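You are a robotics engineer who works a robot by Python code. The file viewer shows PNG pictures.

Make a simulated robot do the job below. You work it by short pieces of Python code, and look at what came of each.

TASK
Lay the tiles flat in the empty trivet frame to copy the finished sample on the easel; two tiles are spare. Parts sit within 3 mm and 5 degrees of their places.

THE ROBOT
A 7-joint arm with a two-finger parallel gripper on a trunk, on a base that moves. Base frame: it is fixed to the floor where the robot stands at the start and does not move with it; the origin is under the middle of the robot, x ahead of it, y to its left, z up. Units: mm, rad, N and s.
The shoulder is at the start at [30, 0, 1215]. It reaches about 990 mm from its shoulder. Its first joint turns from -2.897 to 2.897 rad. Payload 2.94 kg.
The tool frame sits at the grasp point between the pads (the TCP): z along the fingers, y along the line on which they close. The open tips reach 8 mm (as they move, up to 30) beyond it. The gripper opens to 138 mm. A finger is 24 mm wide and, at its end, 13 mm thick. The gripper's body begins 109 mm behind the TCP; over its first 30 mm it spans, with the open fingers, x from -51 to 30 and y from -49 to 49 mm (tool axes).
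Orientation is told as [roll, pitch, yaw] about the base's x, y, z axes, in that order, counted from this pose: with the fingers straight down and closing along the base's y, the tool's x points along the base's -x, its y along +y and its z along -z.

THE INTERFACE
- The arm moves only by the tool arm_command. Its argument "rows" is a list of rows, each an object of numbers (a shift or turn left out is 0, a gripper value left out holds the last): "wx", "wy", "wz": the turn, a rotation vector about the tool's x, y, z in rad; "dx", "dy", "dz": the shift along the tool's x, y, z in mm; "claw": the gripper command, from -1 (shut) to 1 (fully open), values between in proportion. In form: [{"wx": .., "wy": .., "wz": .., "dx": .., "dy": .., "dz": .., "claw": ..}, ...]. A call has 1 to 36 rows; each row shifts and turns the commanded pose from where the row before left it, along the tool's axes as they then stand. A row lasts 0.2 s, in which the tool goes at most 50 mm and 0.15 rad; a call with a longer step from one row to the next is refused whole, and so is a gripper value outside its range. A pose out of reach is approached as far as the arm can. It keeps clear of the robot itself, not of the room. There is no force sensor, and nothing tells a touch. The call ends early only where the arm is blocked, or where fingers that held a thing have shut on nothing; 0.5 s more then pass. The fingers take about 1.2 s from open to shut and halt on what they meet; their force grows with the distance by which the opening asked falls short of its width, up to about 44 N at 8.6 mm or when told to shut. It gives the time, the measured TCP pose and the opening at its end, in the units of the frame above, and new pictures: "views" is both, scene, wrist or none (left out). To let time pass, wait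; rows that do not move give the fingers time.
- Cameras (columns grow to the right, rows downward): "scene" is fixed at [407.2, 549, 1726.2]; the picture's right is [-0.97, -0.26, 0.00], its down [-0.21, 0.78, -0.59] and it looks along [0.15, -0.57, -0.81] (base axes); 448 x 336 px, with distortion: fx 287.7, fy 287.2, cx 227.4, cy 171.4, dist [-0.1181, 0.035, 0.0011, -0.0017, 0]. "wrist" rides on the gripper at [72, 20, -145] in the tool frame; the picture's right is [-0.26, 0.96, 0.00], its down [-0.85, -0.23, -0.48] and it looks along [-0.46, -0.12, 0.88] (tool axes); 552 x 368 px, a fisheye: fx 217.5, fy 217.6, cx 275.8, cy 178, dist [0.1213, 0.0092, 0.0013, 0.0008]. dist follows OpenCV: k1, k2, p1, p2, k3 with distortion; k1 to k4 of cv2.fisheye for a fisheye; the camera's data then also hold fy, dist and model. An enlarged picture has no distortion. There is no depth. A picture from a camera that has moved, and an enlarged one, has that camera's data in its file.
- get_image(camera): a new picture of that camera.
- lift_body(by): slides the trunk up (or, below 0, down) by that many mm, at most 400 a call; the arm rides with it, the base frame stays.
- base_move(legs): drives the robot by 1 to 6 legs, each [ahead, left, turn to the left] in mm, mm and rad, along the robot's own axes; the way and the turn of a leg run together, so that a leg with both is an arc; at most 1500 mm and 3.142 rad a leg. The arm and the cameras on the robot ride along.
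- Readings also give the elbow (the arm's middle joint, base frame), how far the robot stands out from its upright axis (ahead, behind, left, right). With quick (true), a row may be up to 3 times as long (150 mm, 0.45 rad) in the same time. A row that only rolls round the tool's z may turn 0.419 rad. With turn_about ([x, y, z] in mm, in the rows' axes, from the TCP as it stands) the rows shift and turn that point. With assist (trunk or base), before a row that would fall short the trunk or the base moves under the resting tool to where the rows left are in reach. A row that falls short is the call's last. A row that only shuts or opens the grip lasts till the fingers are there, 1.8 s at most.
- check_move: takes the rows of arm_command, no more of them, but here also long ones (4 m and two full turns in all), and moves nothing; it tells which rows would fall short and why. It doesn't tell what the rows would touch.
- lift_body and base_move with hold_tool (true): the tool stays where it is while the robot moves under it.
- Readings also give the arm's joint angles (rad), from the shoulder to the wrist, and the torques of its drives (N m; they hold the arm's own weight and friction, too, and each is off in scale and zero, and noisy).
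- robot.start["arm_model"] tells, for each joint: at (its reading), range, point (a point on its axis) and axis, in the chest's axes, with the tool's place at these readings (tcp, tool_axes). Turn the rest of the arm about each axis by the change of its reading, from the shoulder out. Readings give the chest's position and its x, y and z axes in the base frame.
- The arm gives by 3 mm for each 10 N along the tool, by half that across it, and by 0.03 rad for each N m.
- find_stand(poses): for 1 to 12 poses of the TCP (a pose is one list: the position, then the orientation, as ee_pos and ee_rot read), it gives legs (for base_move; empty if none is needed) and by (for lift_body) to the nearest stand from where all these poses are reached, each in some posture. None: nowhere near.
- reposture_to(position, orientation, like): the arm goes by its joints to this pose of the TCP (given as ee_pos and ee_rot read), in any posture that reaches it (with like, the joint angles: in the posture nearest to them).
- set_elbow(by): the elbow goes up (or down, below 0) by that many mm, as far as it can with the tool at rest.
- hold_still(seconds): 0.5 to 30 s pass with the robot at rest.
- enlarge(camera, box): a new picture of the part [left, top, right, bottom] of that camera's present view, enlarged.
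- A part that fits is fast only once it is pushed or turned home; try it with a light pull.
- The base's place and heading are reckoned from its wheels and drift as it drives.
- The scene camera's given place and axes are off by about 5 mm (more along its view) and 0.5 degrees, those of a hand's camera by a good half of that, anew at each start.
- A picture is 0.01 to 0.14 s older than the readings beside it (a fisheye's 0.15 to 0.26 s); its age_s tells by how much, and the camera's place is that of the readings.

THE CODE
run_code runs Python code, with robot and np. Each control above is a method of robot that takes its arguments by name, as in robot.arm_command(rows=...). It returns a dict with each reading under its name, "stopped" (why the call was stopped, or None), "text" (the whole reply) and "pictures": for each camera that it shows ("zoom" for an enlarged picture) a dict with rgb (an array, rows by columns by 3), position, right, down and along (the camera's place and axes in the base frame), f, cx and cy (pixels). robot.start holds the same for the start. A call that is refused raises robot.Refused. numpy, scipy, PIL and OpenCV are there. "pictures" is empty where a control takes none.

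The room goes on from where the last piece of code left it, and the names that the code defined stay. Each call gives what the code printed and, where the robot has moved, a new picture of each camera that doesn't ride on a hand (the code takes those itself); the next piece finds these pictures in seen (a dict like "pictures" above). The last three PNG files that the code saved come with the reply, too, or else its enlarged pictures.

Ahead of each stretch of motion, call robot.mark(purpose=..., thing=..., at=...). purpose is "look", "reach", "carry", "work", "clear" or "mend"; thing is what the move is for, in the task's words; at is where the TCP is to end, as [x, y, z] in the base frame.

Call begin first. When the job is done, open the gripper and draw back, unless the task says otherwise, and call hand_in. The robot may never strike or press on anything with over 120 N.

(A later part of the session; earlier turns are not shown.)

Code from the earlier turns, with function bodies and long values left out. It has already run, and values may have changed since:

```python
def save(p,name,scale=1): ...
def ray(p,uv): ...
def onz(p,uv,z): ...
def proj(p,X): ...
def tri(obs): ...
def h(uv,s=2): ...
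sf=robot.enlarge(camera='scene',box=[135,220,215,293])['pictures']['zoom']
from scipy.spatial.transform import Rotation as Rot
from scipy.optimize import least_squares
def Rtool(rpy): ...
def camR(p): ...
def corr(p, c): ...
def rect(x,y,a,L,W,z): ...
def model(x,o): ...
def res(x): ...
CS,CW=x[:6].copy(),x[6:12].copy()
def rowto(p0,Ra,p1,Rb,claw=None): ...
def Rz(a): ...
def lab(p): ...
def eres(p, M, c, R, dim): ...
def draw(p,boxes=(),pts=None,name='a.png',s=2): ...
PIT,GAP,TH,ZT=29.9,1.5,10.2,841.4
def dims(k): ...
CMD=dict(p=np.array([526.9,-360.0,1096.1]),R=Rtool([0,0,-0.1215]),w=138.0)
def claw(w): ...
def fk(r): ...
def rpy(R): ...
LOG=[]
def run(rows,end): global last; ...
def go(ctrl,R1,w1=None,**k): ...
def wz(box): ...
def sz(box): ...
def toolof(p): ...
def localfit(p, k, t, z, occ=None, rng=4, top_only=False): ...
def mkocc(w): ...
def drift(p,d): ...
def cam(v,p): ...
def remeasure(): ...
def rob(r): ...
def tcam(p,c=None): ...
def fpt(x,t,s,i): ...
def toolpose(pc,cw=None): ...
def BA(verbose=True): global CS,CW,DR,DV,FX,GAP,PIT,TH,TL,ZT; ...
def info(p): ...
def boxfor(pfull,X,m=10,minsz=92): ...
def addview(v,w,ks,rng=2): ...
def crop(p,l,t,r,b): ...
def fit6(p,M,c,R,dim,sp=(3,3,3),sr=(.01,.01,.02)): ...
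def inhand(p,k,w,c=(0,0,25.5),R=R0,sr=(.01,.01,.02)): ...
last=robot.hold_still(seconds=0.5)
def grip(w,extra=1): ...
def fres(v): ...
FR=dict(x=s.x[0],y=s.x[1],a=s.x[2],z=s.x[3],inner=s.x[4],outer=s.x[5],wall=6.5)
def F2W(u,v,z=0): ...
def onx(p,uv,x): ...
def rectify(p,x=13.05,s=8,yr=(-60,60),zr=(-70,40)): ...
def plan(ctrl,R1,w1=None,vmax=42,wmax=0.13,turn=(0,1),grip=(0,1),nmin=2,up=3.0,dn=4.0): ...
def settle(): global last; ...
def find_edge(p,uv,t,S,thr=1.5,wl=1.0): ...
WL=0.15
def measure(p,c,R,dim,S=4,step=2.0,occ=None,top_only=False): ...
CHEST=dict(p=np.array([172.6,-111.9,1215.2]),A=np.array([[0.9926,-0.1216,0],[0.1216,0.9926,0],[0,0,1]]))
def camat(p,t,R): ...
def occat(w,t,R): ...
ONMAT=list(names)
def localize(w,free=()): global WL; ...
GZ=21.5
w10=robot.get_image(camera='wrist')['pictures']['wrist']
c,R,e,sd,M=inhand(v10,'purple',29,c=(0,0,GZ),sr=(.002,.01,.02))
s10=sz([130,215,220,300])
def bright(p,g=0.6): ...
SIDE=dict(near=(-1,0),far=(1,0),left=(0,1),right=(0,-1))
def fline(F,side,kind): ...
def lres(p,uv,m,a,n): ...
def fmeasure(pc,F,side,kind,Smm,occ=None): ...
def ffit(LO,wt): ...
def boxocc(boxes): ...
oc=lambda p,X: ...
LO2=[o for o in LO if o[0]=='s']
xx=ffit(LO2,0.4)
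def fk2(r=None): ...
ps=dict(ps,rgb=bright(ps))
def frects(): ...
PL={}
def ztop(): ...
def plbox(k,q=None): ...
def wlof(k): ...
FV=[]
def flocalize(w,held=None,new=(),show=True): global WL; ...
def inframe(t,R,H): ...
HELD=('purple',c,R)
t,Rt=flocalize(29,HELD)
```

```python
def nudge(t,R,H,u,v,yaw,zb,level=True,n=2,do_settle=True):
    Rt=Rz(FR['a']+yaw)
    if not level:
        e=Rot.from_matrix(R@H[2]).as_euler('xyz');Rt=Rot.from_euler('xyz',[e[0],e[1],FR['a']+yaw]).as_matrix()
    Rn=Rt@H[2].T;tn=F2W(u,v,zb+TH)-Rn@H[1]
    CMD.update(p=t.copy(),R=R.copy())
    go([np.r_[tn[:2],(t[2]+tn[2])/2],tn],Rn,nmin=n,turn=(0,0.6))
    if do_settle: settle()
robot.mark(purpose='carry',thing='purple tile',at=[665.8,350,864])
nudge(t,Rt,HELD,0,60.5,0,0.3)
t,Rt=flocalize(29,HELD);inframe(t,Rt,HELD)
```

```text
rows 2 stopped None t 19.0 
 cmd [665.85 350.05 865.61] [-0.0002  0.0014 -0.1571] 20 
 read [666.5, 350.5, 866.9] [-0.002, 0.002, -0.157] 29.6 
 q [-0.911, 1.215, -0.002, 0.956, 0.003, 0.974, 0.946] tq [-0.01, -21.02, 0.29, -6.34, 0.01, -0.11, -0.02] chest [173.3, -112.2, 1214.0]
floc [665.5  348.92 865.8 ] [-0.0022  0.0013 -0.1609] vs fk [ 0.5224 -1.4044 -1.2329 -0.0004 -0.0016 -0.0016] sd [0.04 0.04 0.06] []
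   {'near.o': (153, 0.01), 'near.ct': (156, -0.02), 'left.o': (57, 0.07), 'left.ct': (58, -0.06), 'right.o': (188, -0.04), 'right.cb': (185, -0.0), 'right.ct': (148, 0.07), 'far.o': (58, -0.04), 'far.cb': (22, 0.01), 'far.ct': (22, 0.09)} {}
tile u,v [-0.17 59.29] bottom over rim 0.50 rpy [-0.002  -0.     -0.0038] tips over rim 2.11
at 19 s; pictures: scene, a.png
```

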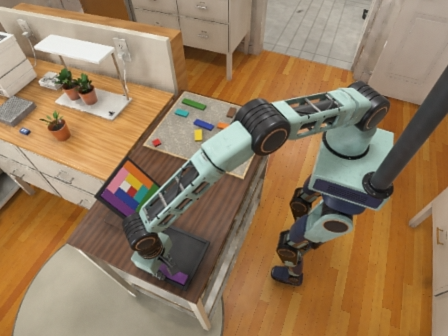

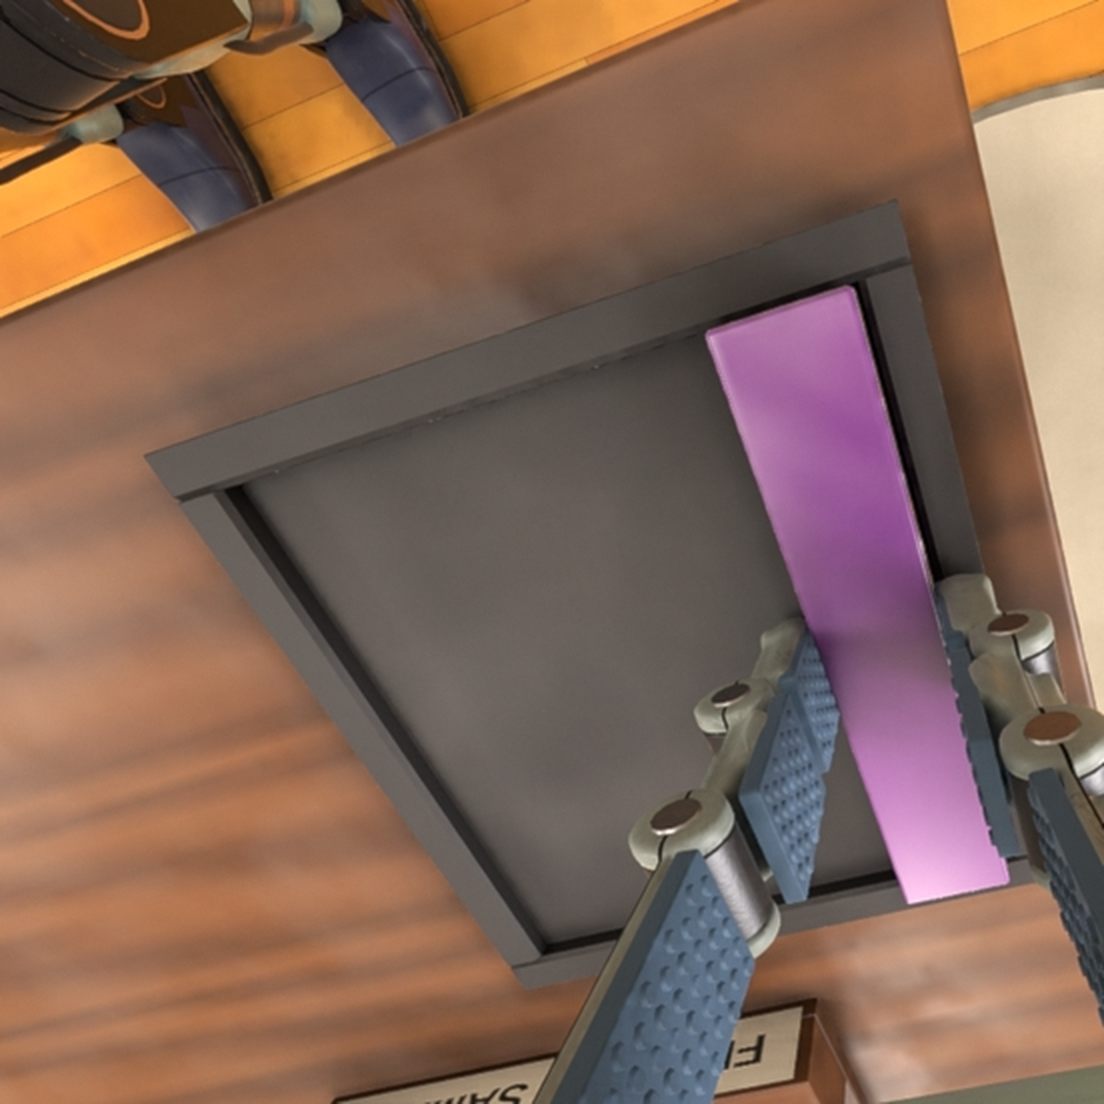

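```python
nudge(t,Rt,HELD,-0.1,60.25,-0.002,-1.4,level=False)
t,Rt=flocalize(29,HELD);inframe(t,Rt,HELD)
```

```text
rows 2 stopped None t 20.1 
 cmd [665.72 349.85 863.91] [-0.0022  0.0013 -0.1591] 20 
 read [666.0, 349.4, 867.1] [0.0, 0.004, -0.157] 29.6 
 q [-0.909, 1.218, 0.0, 0.951, 0.003, 0.974, 0.944] tq [0.09, -19.65, -0.13, -5.45, -0.1, -0.65, 0.04] chest [172.3, -114.3, 1214.8]
floc [665.95 349.15 865.48] [ 0.0002  0.0014 -0.1601] vs fk [ 0.2883 -1.6081 -0.3405 -0.0004 -0.0018 -0.0014] sd [0.04 0.04 0.06] []
   {'near.o': (154, 0.01), 'near.ct': (155, -0.01), 'left.o': (59, 0.06), 'left.ct': (59, -0.06), 'right.o': (197, -0.03), 'right.cb': (186, -0.0), 'right.ct': (143, 0.07), 'far.o': (56, -0.02), 'far.cb': (24, -0.0), 'far.ct': (22, 0.08)} {}
tile u,v [ 0.24 59.64] bottom over rim 0.17 rpy [ 0.0004  0.     -0.003 ] tips over rim 1.78
at 21 s; pictures: scene, a.png
```

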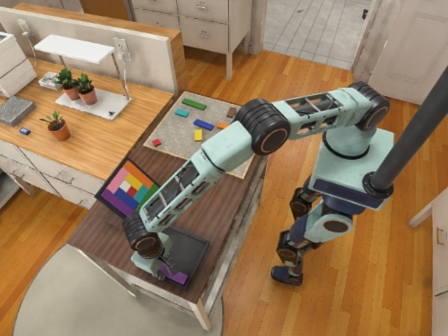

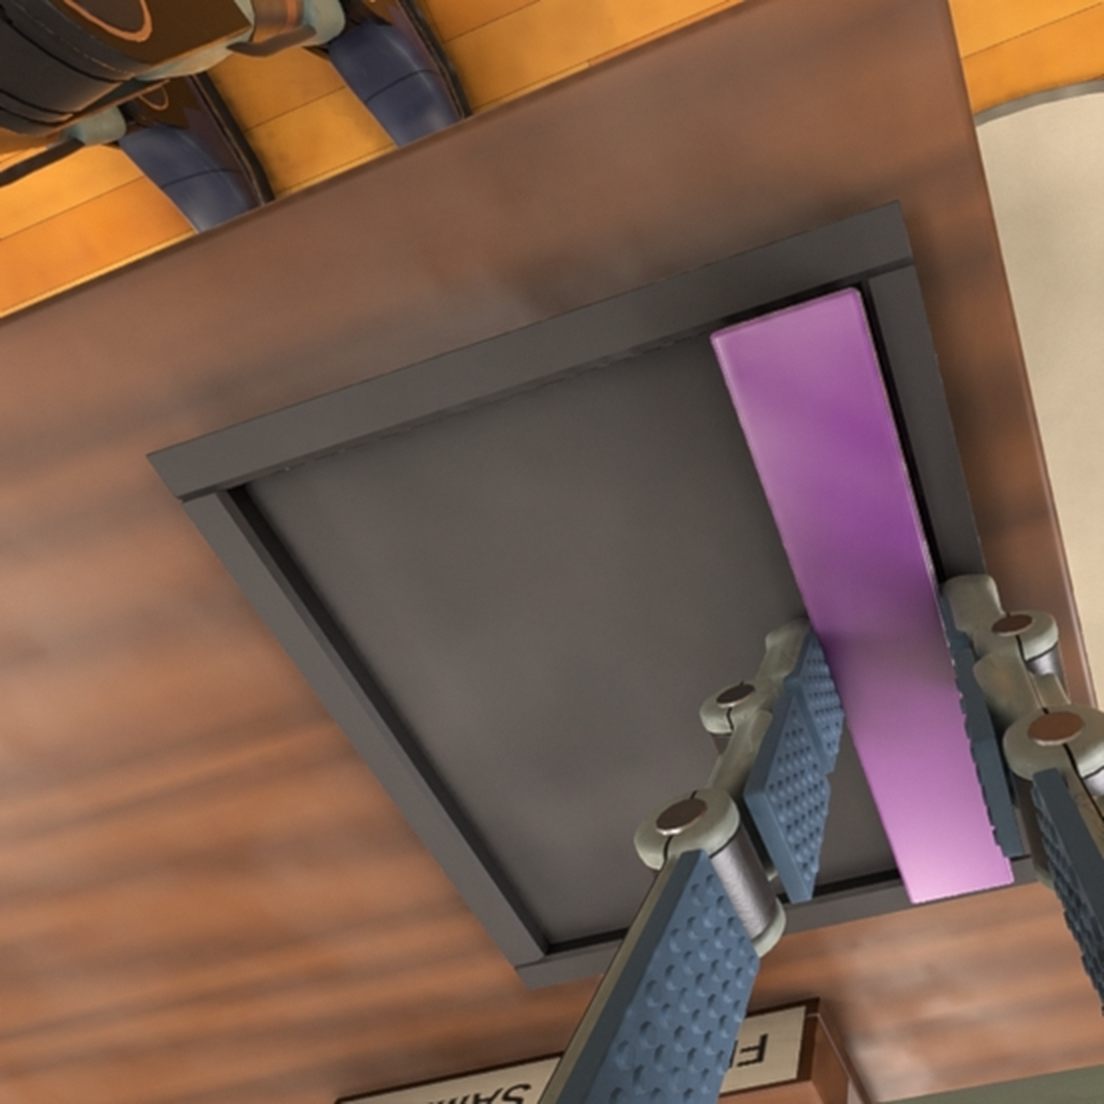

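```python
TIP=31.35
def inframe(t,R,H):
    Q=Rz(FR['a']).T;c=Q@(t+R@H[1]-F2W(0,0));e=Rot.from_matrix(Q@R@H[2]).as_euler('xyz')
    print('tile u,v',c[:2].round(2),'bottom over rim %.2f'%(c[2]-TH),'rpy',e,'tips over rim %.2f'%(t[2]-TIP-FR['z']))
    return c,e
def shift(du,dv,dz,dyaw=0,n=1,w=None):
    go([CMD['p']+Rz(FR['a'])@[du,dv,dz]],Rz(dyaw)@CMD['R'],w,nmin=n)
shift(0.1,0.3,1.8);settle();print(last['joint torques'])
v11=wz([205,35,375,235]);c,R,e,sd,M=inhand(v11,'purple',29,c=(0,0,GZ),sr=(.002,.01,.02));print(c,rpy(R),e)
t,Rt=flocalize(29,HELD);inframe(t,Rt,HELD)
save(bright(wz(boxfor(w10,F2W(-72,68)[None],minsz=80))),'b.png',2)
```

```text
rows 1 stopped None t 21.0 
 cmd [665.86 350.13 865.71] [-0.0022  0.0013 -0.1591] 20 
 read [666.0, 349.4, 867.2] [0.0, 0.004, -0.157] 29.6 
 q [-0.909, 1.216, 0.0, 0.953, 0.003, 0.974, 0.944] tq [-0.49, -21.3, -0.6, -5.98, -0.18, -0.05, 0.07] chest [172.7, -114.0, 1214.7]
[0.07, -20.99, -0.02, -5.75, -0.05, -0.2, 0.01]
[ 0.9608 -0.0355 20.1218] [ 0.0002 -0.0043 -0.0021] 0.04591569546639191
floc [665.91 349.2  865.7 ] [-0.0014  0.0007 -0.1605] vs fk [ 0.2752 -1.7873 -1.2672 -0.0009 -0.0011 -0.0013] sd [0.04 0.05 0.07] []
   {'near.o': (152, 0.01), 'near.ct': (155, -0.02), 'left.o': (58, 0.07), 'left.ct': (58, -0.05), 'right.o': (195, -0.04), 'right.cb': (185, -0.0), 'right.ct': (155, 0.07), 'far.o': (44, -0.04), 'far.cb': (24, -0.0), 'far.ct': (22, 0.07)} {}
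tile u,v [ 0.2  59.65] bottom over rim 0.39 rpy [-0.0011 -0.0006 -0.0034] tips over rim 0.25
at 22 s; pictures: scene, a.png, b.png
```

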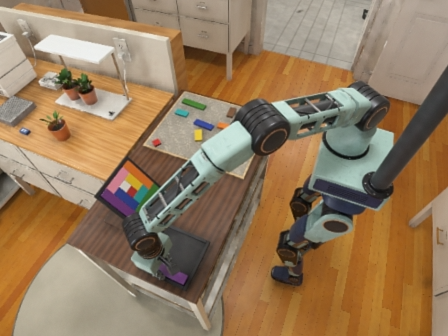

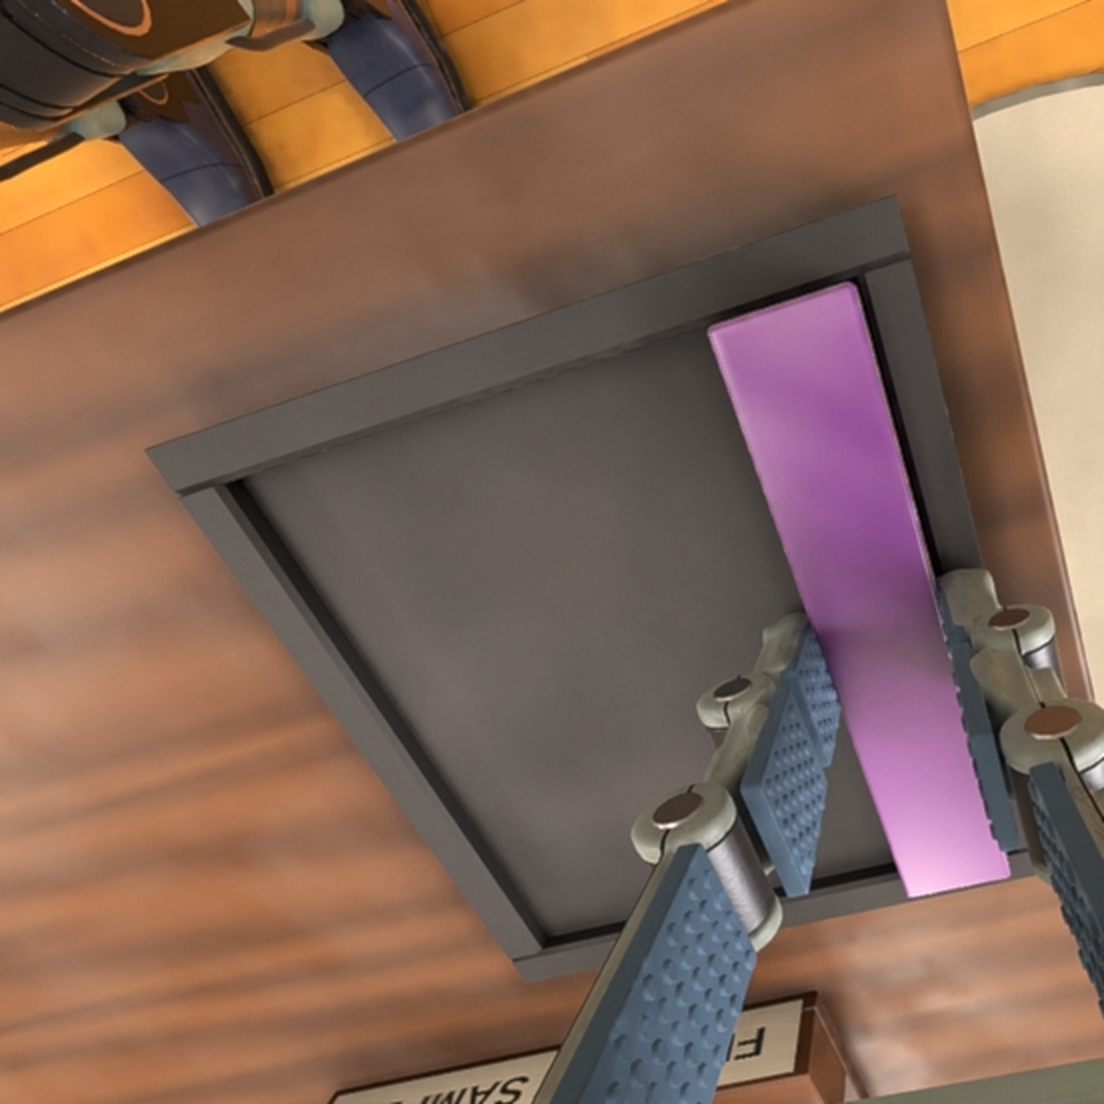

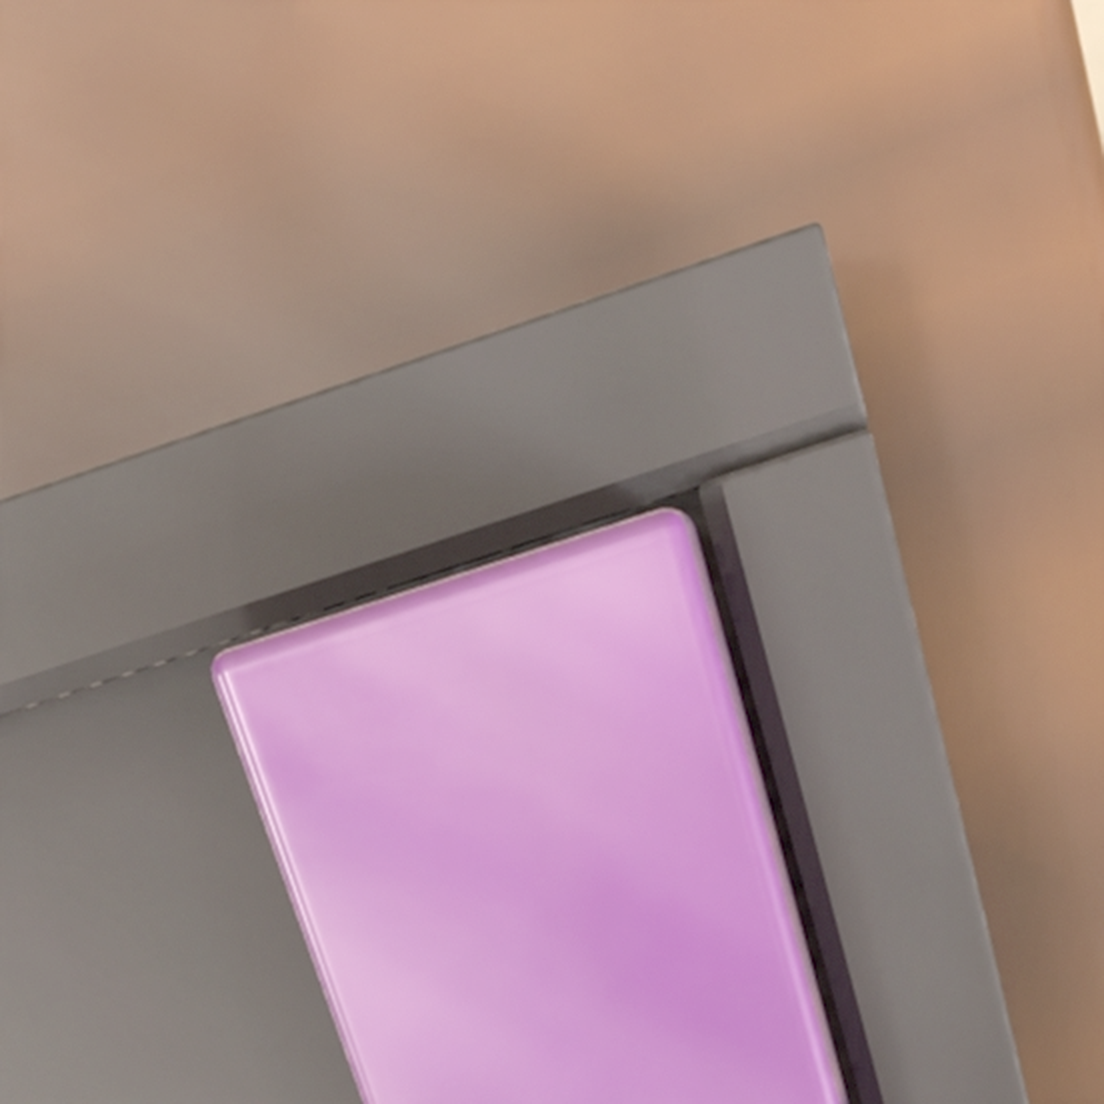

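```python
shift(-0.1,0.8,0.1,0.002);settle();print(last['joint torques'],last['chest position'],last['joint angles'],last['ee_pos'])
t,Rt=flocalize(29,HELD,show=False);inframe(t,Rt,HELD)
save(bright(wz(boxfor(w10,F2W(-72,68)[None],minsz=80))),'b.png',1)
```

```text
rows 1 stopped None t 21.9 
 cmd [665.89 350.94 865.81] [-0.0022  0.0013 -0.1571] 20 
 read [666.5, 349.6, 867.6] [-0.003, 0.004, -0.157] 29.6 
 q [-0.909, 1.22, -0.002, 0.944, 0.003, 0.981, 0.944] tq [0.69, -20.9, -0.04, -6.07, -0.09, -0.33, -0.02] chest [172.7, -114.0, 1214.8]
[-0.97, -20.73, 0.14, -6.22, 0.03, -0.16, 0.03] [172.8, -114.0, 1214.8] [-0.911, 1.222, -0.002, 0.944, 0.002, 0.979, 0.948] [666.6, 350.1, 867.6]
floc [666.65 349.47 865.58] [-0.0028  0.0012 -0.1602] vs fk [ 0.3245 -1.6652 -0.6282  0.     -0.0006 -0.0002] sd [0.04 0.05 0.07] []
   {'near.o': (155, 0.01), 'near.ct': (157, -0.0), 'left.o': (58, 0.06), 'left.ct': (59, -0.05), 'right.o': (194, -0.03), 'right.cb': (187, -0.0), 'right.ct': (155, 0.07), 'far.o': (30, -0.07), 'far.cb': (18, -0.02), 'far.ct': (22, 0.05)} {}
tile u,v [ 0.88 60.  ] bottom over rim 0.27 rpy [-0.0025 -0.0002 -0.0031] tips over rim 0.14
at 22 s; pictures: scene, b.png
```

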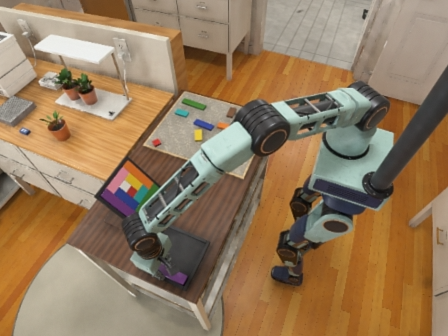

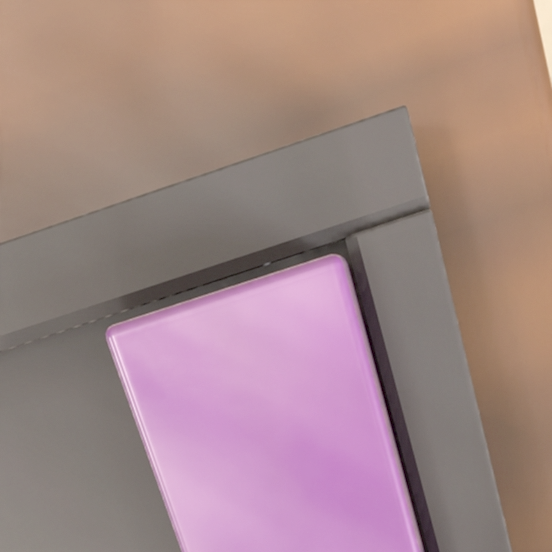

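```python
def framepose_scene(p):
    pc=drift(cam('s',p),xx[12:15]);F=dict(FR);out={}
    for sd_,kd in[('right','o'),('near','o'),('far','o'),('left','ob')]:
        uv=fmeasure(pc,F,sd_,kd,1.2)
        if len(uv)>5: r=lres(pc,uv,*fline(F,sd_,kd));out[sd_]=(len(r),np.percentile(r,[25,50,75]).round(2))
    return out
s12=sz([130,215,220,300])
for p in(sf,s10,s12): print(framepose_scene(p))
for c_,r in LOG: print(r['clock'],r['chest position'],r['chest axes'],r['robot x, y, heading'],r['elbow'],np.degrees(r['joint angles']).round(1))
print(last['text'])
body=[sz([365,130,435,200])];save(body[0],'a.png',2)
```

```text
{'right': (97, array([-0.03,  0.01,  0.05])), 'near': (97, array([-0.  ,  0.02,  0.05])), 'far': (97, array([-0.04, -0.01,  0.01])), 'left': (89, array([0.  , 0.03, 0.07]))}
{'right': (97, array([0.04, 0.08, 0.12])), 'near': (97, array([-0.11, -0.05, -0.02])), 'far': (39, array([-0.67,  0.23,  0.71])), 'left': (79, array([-0.1 , -0.03,  0.04]))}
{'right': (97, array([-0.  ,  0.05,  0.1 ])), 'near': (97, array([-0.1 , -0.04, -0.01])), 'far': (37, array([-1.18, -0.54,  0.32])), 'left': (67, array([-0.11, -0.05,  0.04]))}
4.9 [172.3, -112.0, 1215.2] [[0.9926, -0.1216, 0.0], [0.1216, 0.9926, 0.0], [0.0, 0.0, 1.0]] [169.6, -113.3, -0.122] [536.3, -124.0, 1355.2] [ -7.2  61.7 -17.4  63.9  18.5  57.   71.2]
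5.7 [172.3, -112.0, 1215.2] [[0.9926, -0.1216, 0.0], [0.1216, 0.9926, 0.0], [0.0, 0.0, 1.0]] [169.6, -113.3, -0.122] [548.2, -129.0, 1319.3] [ -7.   67.9 -16.7  62.1  19.3  52.4  71.9]
7.1 [172.3, -112.0, 1215.2] [[0.9926, -0.1216, 0.0], [0.1216, 0.9926, 0.0], [0.0, 0.0, 1.0]] [169.6, -113.3, -0.122] [548.2, -129.0, 1319.3] [ -7.   67.8 -16.7  62.2  19.3  52.3  71.8]
8.5 [173.5, -112.5, 1213.9] [[0.9926, -0.1217, -0.0004], [0.1217, 0.9926, 0.0002], [0.0003, -0.0002, 1.0]] [169.6, -113.3, -0.122] [492.0, -78.5, 1426.8] [-16.2  48.8 -14.8  88.3  15.6  44.6  65.1]
10.0 [173.2, -112.3, 1214.0] [[0.9926, -0.1216, 0.0], [0.1216, 0.9926, 0.0001], [0.0, -0.0001, 1.0]] [169.6, -113.3, -0.122] [543.2, -118.5, 1345.6] [ -8.1  64.1 -16.5  66.   19.   52.6  70.9]
11.5 [173.2, -112.3, 1214.0] [[0.9926, -0.1216, 0.0], [0.1216, 0.9926, 0.0], [0.0, 0.0, 1.0]] [169.6, -113.3, -0.122] [547.0, -120.5, 1326.4] [ -7.6  67.  -16.2  64.5  19.5  51.1  71. ]
12.7 [173.2, -112.3, 1214.0] [[0.9926, -0.1216, 0.0], [0.1216, 0.9926, 0.0], [0.0, 0.0, 1.0]] [169.6, -113.3, -0.122] [547.0, -120.5, 1326.4] [ -7.6  67.  -16.2  64.5  19.5  51.1  71. ]
13.4 [173.3, -112.3, 1213.9] [[0.9926, -0.1216, -0.0001], [0.1216, 0.9926, 0.0], [0.0001, 0.0, 1.0]] [169.6, -113.3, -0.122] [545.6, -121.0, 1337.7] [ -7.7  65.6 -16.4  65.1  19.3  51.9  71.1]
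17.6 [173.3, -112.1, 1214.0] [[0.9926, -0.1216, -0.0001], [0.1216, 0.9926, -0.0002], [0.0001, 0.0001, 1.0]] [169.6, -113.3, -0.122] [448.8, 131.6, 1314.4] [-52.1  68.5   0.   55.4   0.1  55.8  53.9]
19.0 [173.3, -112.2, 1214.0] [[0.9926, -0.1216, -0.0001], [0.1216, 0.9926, -0.0001], [0.0001, 0.0001, 1.0]] [169.6, -113.3, -0.122] [451.4, 132.2, 1312.1] [-52.2  69.6  -0.1  54.8   0.2  55.8  54.2]
20.1 [172.3, -114.3, 1214.8] [[0.9926, -0.1216, 0.0004], [0.1216, 0.9926, 0.0004], [-0.0004, -0.0004, 1.0]] [169.6, -113.3, -0.122] [450.6, 134.7, 1306.2] [-52.1  69.8   0.   54.5   0.2  55.8  54.1]
21.0 [172.7, -114.0, 1214.7] [[0.9926, -0.1216, 0.0001], [0.1216, 0.9926, 0.0], [-0.0001, 0.0, 1.0]] [169.6, -113.3, -0.122] [449.9, 131.7, 1305.2] [-52.1  69.7   0.   54.6   0.2  55.8  54.1]
21.9 [172.7, -114.0, 1214.8] [[0.9926, -0.1216, 0.0], [0.1216, 0.9926, 0.0], [0.0, 0.0, 1.0]] [169.6, -113.3, -0.122] [448.3, 133.5, 1307.3] [-52.1  69.9  -0.1  54.1   0.2  56.2  54.1]
clock: 22.4
ee_pos: [666.6, 350.1, 867.6]
ee_rot: [-0.003, 0.002, -0.158]
width: 29.6
joint angles: [-0.911, 1.222, -0.002, 0.944, 0.002, 0.979, 0.948]
joint torques: [-0.97, -20.73, 0.14, -6.22, 0.03, -0.16, 0.03]
elbow: [448.3, 133.5, 1307.3]
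trunk travel left (down, up): [-435.0, 18.0]
robot x, y, heading: [169.6, -113.3, -0.122]
stands out: [486.0, 283.0, 572.0, 283.0]
chest position: [172.8, -114.0, 1214.8]
chest axes: [[0.9926, -0.1217, 0.0], [0.1217, 0.9926, 0.0], [0.0, 0.0, 1.0]]
at 22 s; pictures: a.png
```

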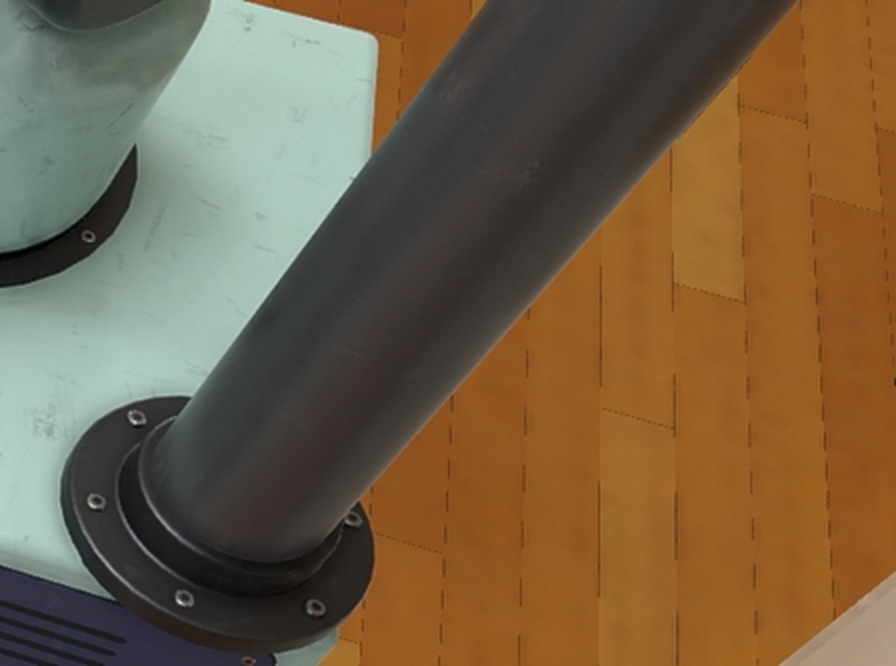

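```python
def st(): print('t',last['clock'],'tq',last['joint torques'],'q',np.degrees(last['joint angles']).round(1),last['ee_pos'],last['width'])
last=robot.hold_still(seconds=0.8);st()
t,Rt=flocalize(29,HELD,show=False);inframe(t,Rt,HELD)
save(bright(wz(boxfor(w10,F2W(-72,68)[None],minsz=80))),'b.png',1)
```

```text
t 23.2 tq [-0.36, -21.02, 0.22, -6.04, 0.0, -0.13, 0.01] q [-52.2  70.   -0.1  54.1   0.2  56.1  54.2] [666.6, 350.1, 867.6] 29.6
floc [666.69 350.03 865.68] [-0.0022  0.0008 -0.1609] vs fk [ 0.6465 -1.3826 -0.5348 -0.0005 -0.0021 -0.0017] sd [0.04 0.05 0.07] []
   {'near.o': (154, 0.01), 'near.ct': (156, -0.01), 'left.o': (58, 0.06), 'left.ct': (59, -0.06), 'right.o': (196, -0.04), 'right.cb': (187, -0.0), 'right.ct': (162, 0.07), 'far.o': (30, -0.07), 'far.cb': (18, -0.02), 'far.ct': (22, 0.06)} {}
tile u,v [ 0.85 60.57] bottom over rim 0.37 rpy [-0.002  -0.0005 -0.0038] tips over rim 0.23
at 23 s; pictures: scene, b.png
```

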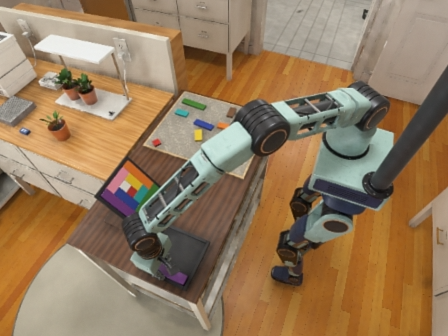

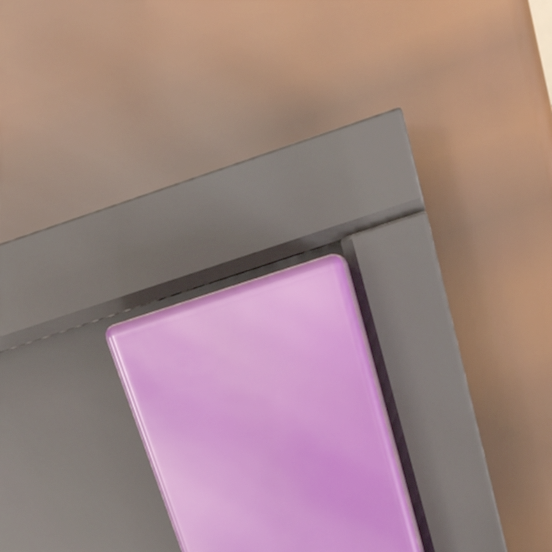

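```python
shift(-0.7,-0.1,-0.1,0.002,n=2);settle();st()
t,Rt=flocalize(29,HELD,show=False);c_,e_=inframe(t,Rt,HELD)
save(bright(wz(boxfor(w10,F2W(-72,68)[None],minsz=80))),'b.png',1)
```

```text
rows 2 stopped None t 24.1 
 cmd [665.18 350.95 865.71] [-0.0022  0.0013 -0.1551] 20 
 read [666.4, 352.0, 866.3] [-0.002, 0.003, -0.151] 29.6 
 q [-0.913, 1.22, 0.0, 0.948, 0.0, 0.976, 0.941] tq [0.03, -20.79, 0.66, -6.19, 0.12, -0.05, -0.05] chest [172.7, -113.9, 1214.8]
t 24.6 tq [0.16, -21.29, -0.06, -5.95, -0.06, -0.17, 0.01] q [-52.2  69.9   0.   54.2   0.1  56.   53.8] [666.4, 351.9, 866.3] 29.6
floc [665.61 350.83 865.65] [-0.0018  0.0012 -0.152 ] vs fk [-0.2562 -1.2039 -1.1728 -0.0014 -0.0007 -0.0014] sd [0.04 0.04 0.06] []
   {'near.o': (154, 0.02), 'near.ct': (155, -0.01), 'left.o': (57, 0.05), 'left.ct': (58, -0.05), 'right.o': (197, -0.04), 'right.cb': (186, -0.0), 'right.ct': (152, 0.07), 'far.o': (56, -0.02), 'far.cb': (22, 0.01), 'far.ct': (22, 0.08)} {}
tile u,v [-0.36 61.2 ] bottom over rim 0.34 rpy [-0.0015 -0.0002  0.005 ] tips over rim 0.20
at 25 s; pictures: scene, b.png
```

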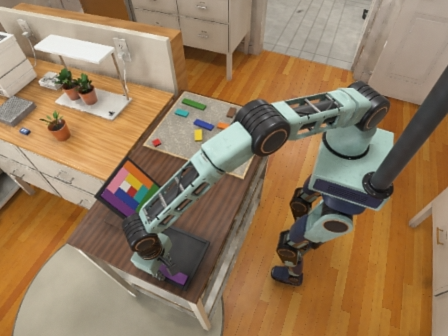

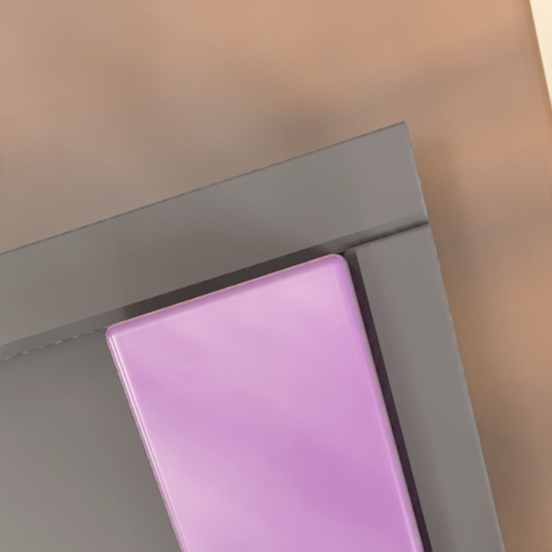

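```python
shift(0.25,-0.7,0.6,-0.002,n=2);settle();st()
t,Rt=flocalize(29,HELD,show=False);c_,e_=inframe(t,Rt,HELD)
save(bright(wz(boxfor(w10,F2W(-72,68)[None],minsz=80))),'b.png',1)
```

```text
rows 2 stopped None t 25.0 
 cmd [665.32 350.22 866.31] [-0.0022  0.0013 -0.1571] 20 
 read [666.4, 350.2, 866.9] [-0.002, 0.003, -0.151] 29.6 
 q [-0.911, 1.216, 0.0, 0.951, 0.002, 0.976, 0.939] tq [0.24, -21.38, 0.15, -6.54, 0.02, -0.01, -0.03] chest [172.8, -113.9, 1214.7]
t 25.5 tq [-0.21, -21.6, 0.13, -6.21, -0.02, -0.14, 0.01] q [-52.2  69.8   0.   54.4   0.1  56.   53.8] [666.4, 350.3, 867.0] 29.6
floc [665.95 349.76 866.21] [-0.0027  0.0009 -0.1521] vs fk [ 0.7388 -1.616  -0.6789 -0.0011 -0.0021 -0.0015] sd [0.04 0.05 0.07] []
   {'near.o': (154, 0.01), 'near.ct': (156, -0.02), 'left.o': (58, 0.07), 'left.ct': (58, -0.05), 'right.o': (196, -0.04), 'right.cb': (189, -0.0), 'right.ct': (157, 0.07), 'far.o': (30, -0.06), 'far.cb': (18, -0.02), 'far.ct': (22, 0.06)} {}
tile u,v [ 0.15 60.18] bottom over rim 0.91 rpy [-0.0024 -0.0004  0.0049] tips over rim 0.77
at 26 s; pictures: scene, b.png
```

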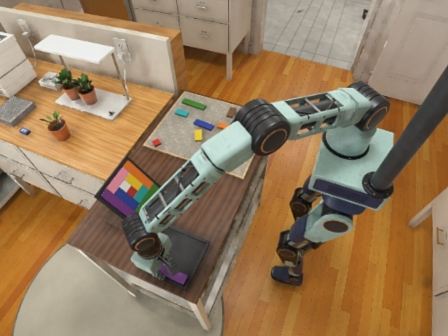

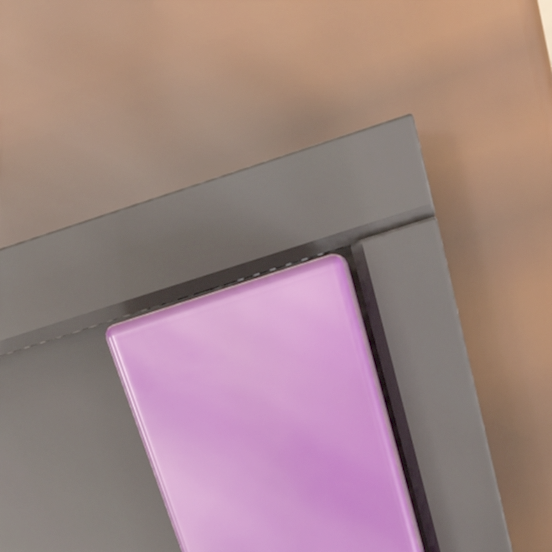

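```python
robot.mark(purpose='clear',thing='purple tile',at=[float(a) for a in t])
grip(36,2)
ONMAT.remove('purple');PL['purple']=np.array([c_[0],c_[1],e_[2]])
t,Rt=flocalize(36,new=('purple',));print(PL)
save(bright(wz(boxfor(w10,F2W(-72,68)[None],minsz=80))),'b.png',1)
```

```text
rows 3 stopped None t 26.5 
 cmd [665.32 350.22 866.31] [-0.0022  0.0013 -0.1571] 36 
 read [667.4, 351.1, 866.7] [-0.002, 0.003, -0.159] 35.6 
 q [-0.911, 1.222, -0.002, 0.942, 0.003, 0.981, 0.946] tq [-0.2, -21.19, 0.08, -5.86, -0.03, -0.13, 0.0] chest [172.7, -114.0, 1214.8]
floc [666.83 350.11 866.18] [-0.0027  0.0007 -0.1609] vs fk [ 0.5811 -1.5035 -0.5739 -0.0009 -0.0021 -0.0016] sd [0.04 0.04 0.06] [0.204 0.069 0.001]
   {'near.o': (154, 0.01), 'near.ct': (156, -0.01), 'left.o': (58, 0.07), 'left.ct': (67, -0.05), 'right.o': (190, -0.04), 'right.cb': (182, -0.0), 'right.ct': (152, 0.07), 'far.o': (66, -0.04), 'far.cb': (28, 0.0), 'far.ct': (32, 0.08)} {'purple': (185, 0.09)}
{'purple': array([ 0.4352, 59.5931,  0.0044])}
at 27 s; pictures: scene, a.png, b.png
```

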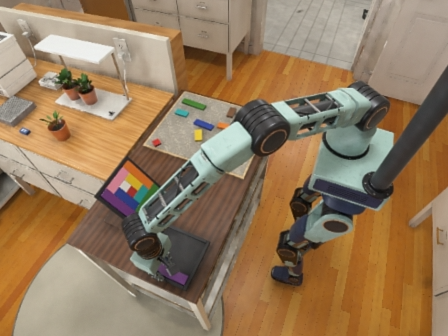

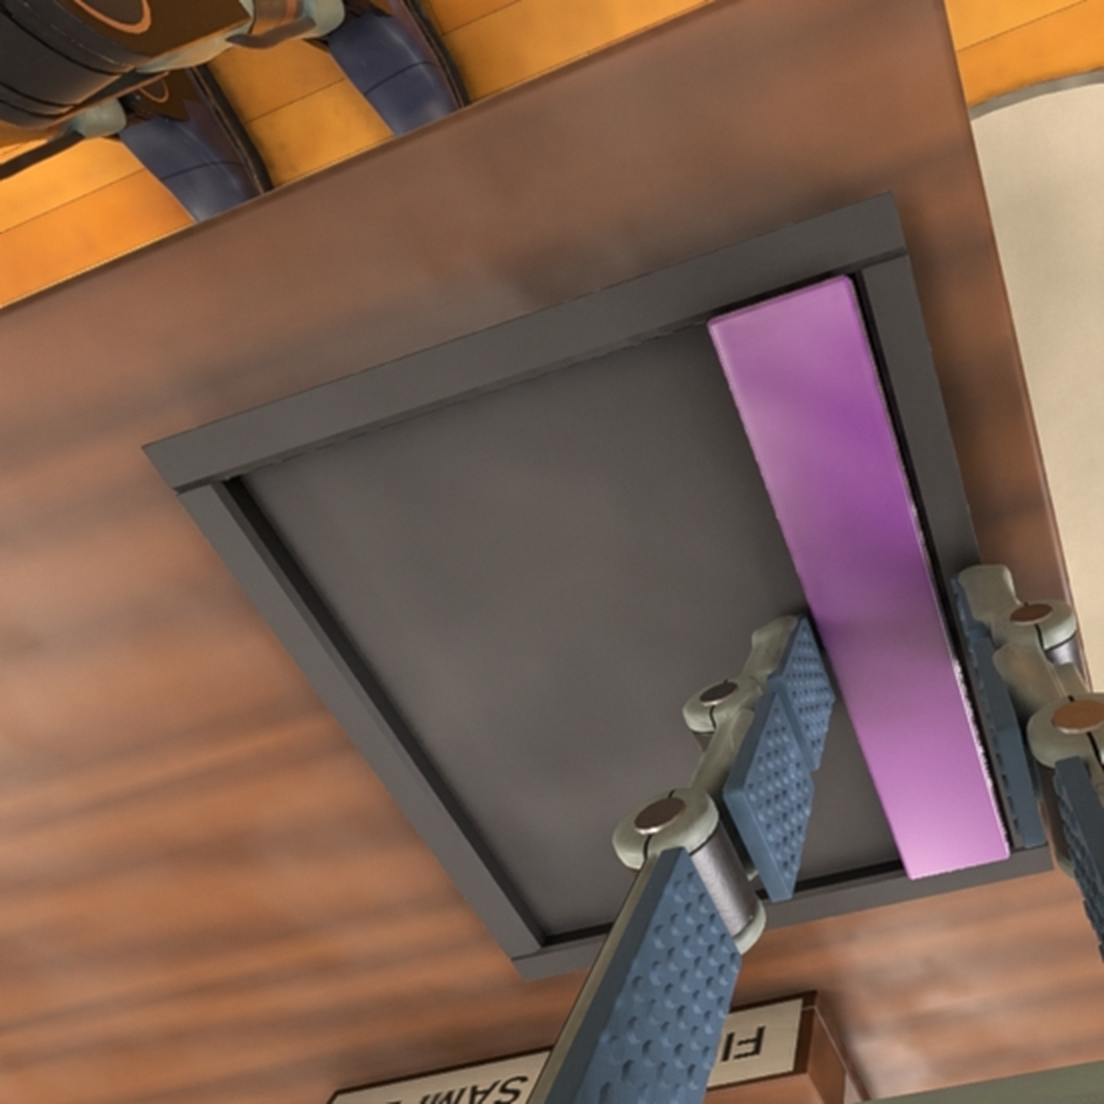

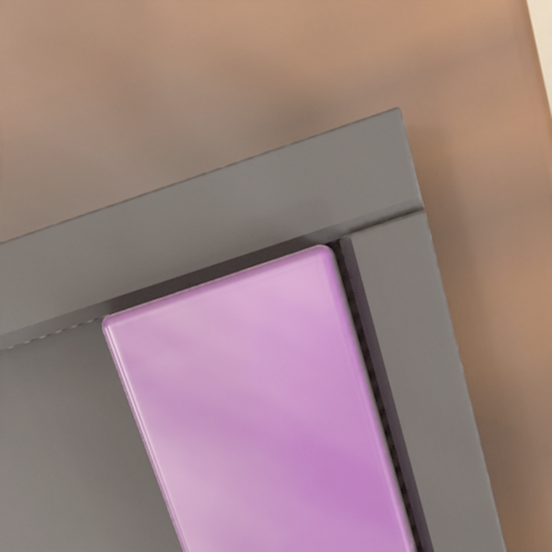

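```python
def check6(k,t,R,w,name='a.png'):
    global WL
    wf=robot.get_image(camera='wrist')['pictures']['wrist'];c,Q,d=plbox(k);WL=wlof(k)
    X=rect(c[0],c[1],FR['a']+PL[k][2],d[0],d[1],c[2]);p=camat(wz(boxfor(wf,X,minsz=70)),t,R)
    sfull=robot.get_image(camera='scene')['pictures']['scene'];ps=drift(cam('s',sz(boxfor(sfull,X,m=6,minsz=40))),xx[12:15])
    for S in(2.5,1.0,0.6):
        M=measure(p,c,Q,d,S=max(2,S*p['f']/190),step=1.0,occ=occat(w,t,R),top_only=True)
        c,Q,e,sd=fit6(p,M,c,Q,d,sr=(.004,.03,.02))
    WL=0.15
    print(k,'6dof',(Rz(FR['a']).T@(c-F2W(0,0,TH-FR['wall']))).round(2),Rot.from_matrix(Rz(FR['a']).T@Q).as_euler('xyz'),e)
    draw(p,[X],M[:,2:],name);draw(dict(ps,rgb=bright(ps,0.7)),[X],None,'c.png',3)
check6('purple',t,Rt,36)
save(bright(wz(boxfor(w10,F2W(72,55)[None],minsz=60))),'b.png',2)
```

```text
purple 6dof [-0.5  59.72  0.84] [ 0.0041 -0.0028  0.0056] 0.2877504703445274
at 27 s; pictures: a.png, c.png, b.png
```

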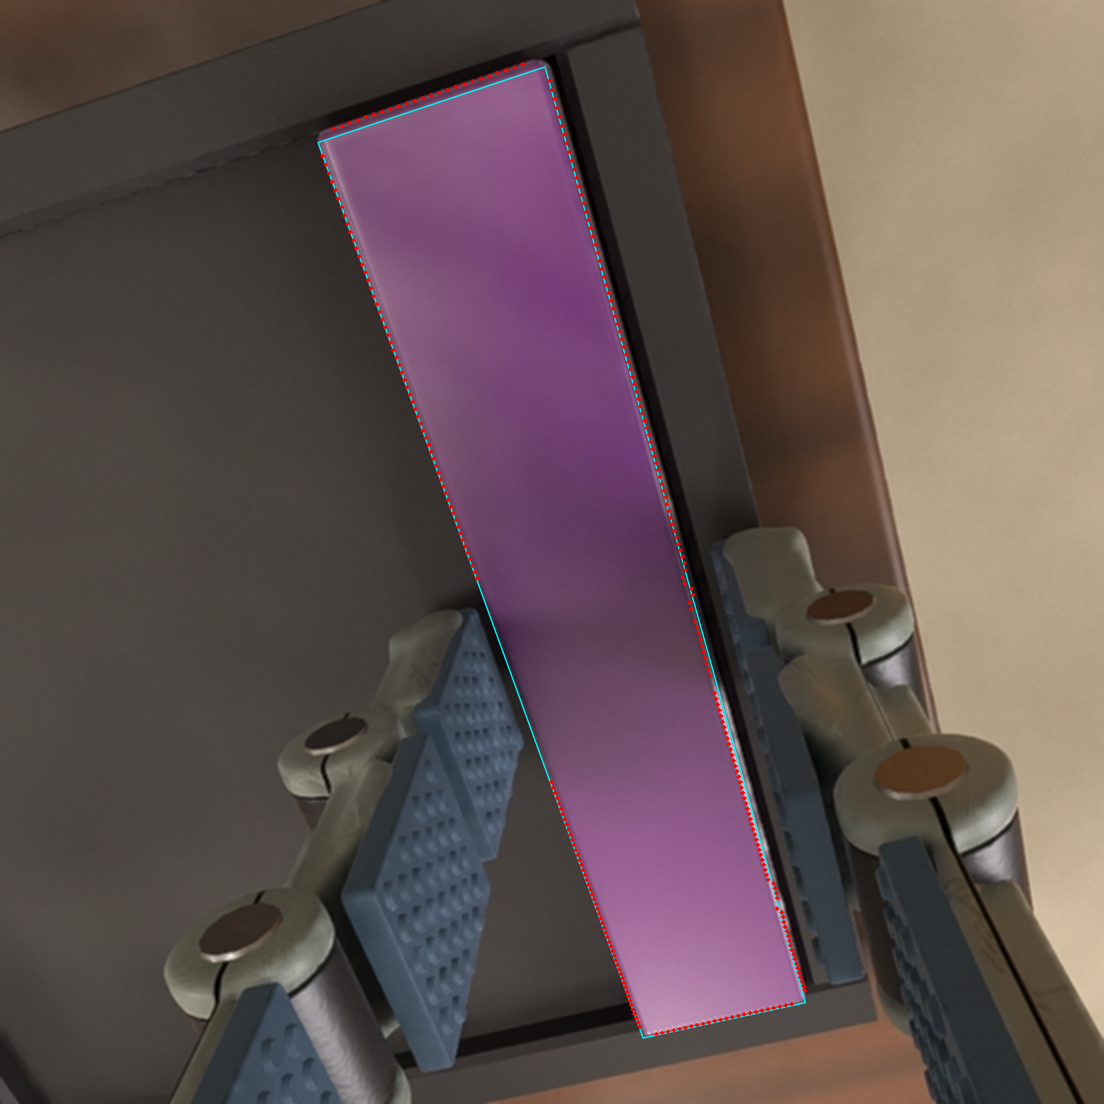

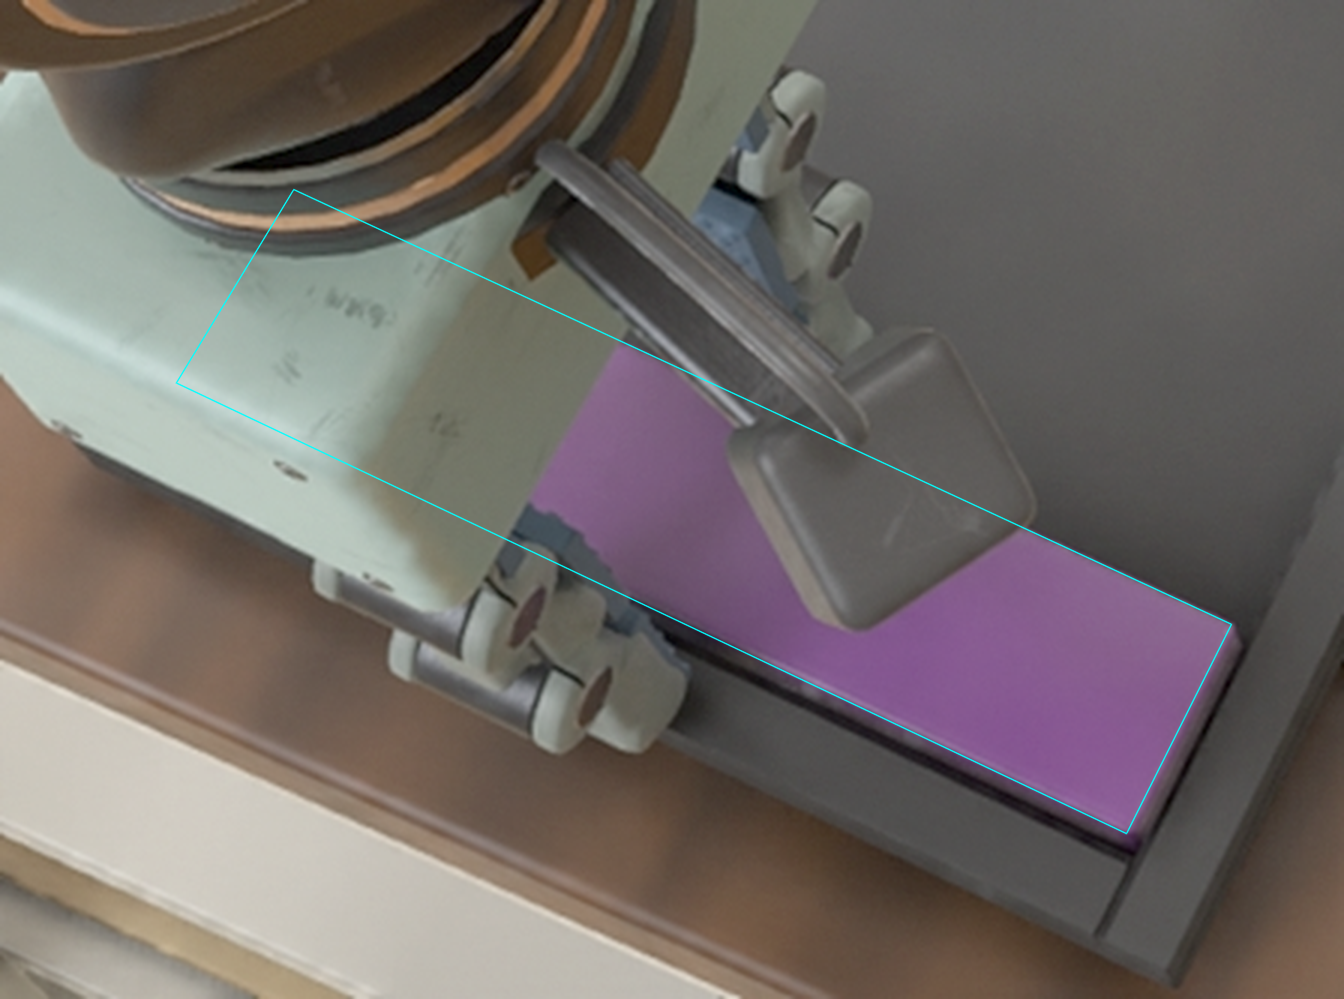

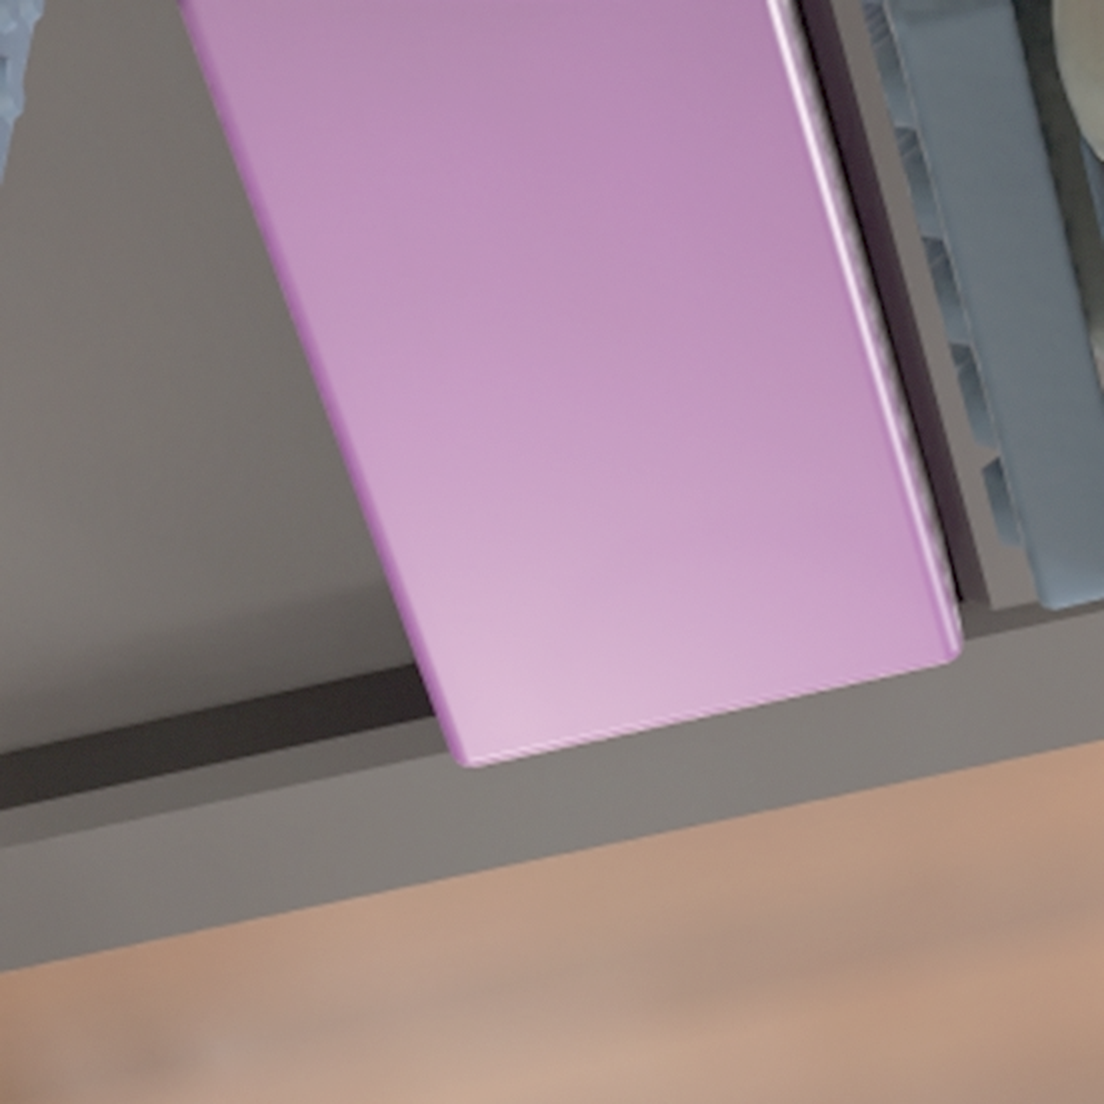

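```python
FR['wall']=6.0;PL['purple']=np.array([-0.5,60.4,0.001])
robot.mark(purpose='work',thing='purple tile',at=[float(a) for a in t+Rz(FR['a'])@[0,4.4,0]])
shift(-0.4,4.4,0,n=3);st()
t,Rt=flocalize(36,new=('purple',));print(PL)
save(bright(wz(boxfor(w10,F2W(-72,64)[None],minsz=80))),'b.png',1)
```

```text
rows 3 stopped None t 27.2 
 cmd [665.61 354.63 866.31] [-0.0022  0.0013 -0.1571] 36 
 read [666.7, 354.0, 868.8] [-0.004, 0.003, -0.159] 35.6 
 q [-0.916, 1.227, -0.002, 0.929, 0.003, 0.99, 0.951] tq [-0.67, -20.82, 0.12, -6.39, 0.06, -0.16, 0.05] chest [172.7, -114.0, 1214.8]
t 27.2 tq [-0.67, -20.82, 0.12, -6.39, 0.06, -0.16, 0.05] q [-52.5  70.3  -0.1  53.2   0.2  56.7  54.5] [666.7, 354.0, 868.8] 35.6
floc [666.91 354.47 866.33] [-0.0024  0.0018 -0.1605] vs fk [ 1.7752 -0.9435 -1.2964 -0.0005 -0.0011 -0.0014] sd [0.05 0.04 0.08] [0.163 2.    0.019]
   {'near.o': (158, 0.02), 'near.ct': (159, -0.02), 'left.ct': (139, -0.02), 'right.cb': (156, 0.01), 'far.o': (60, -0.04), 'far.cb': (22, 0.01), 'far.ct': (28, 0.09)} {'purple': (32, 0.15)}
{'purple': array([-0.3409, 60.4008,  0.0047])}
at 27 s; pictures: scene, a.png, b.png
```

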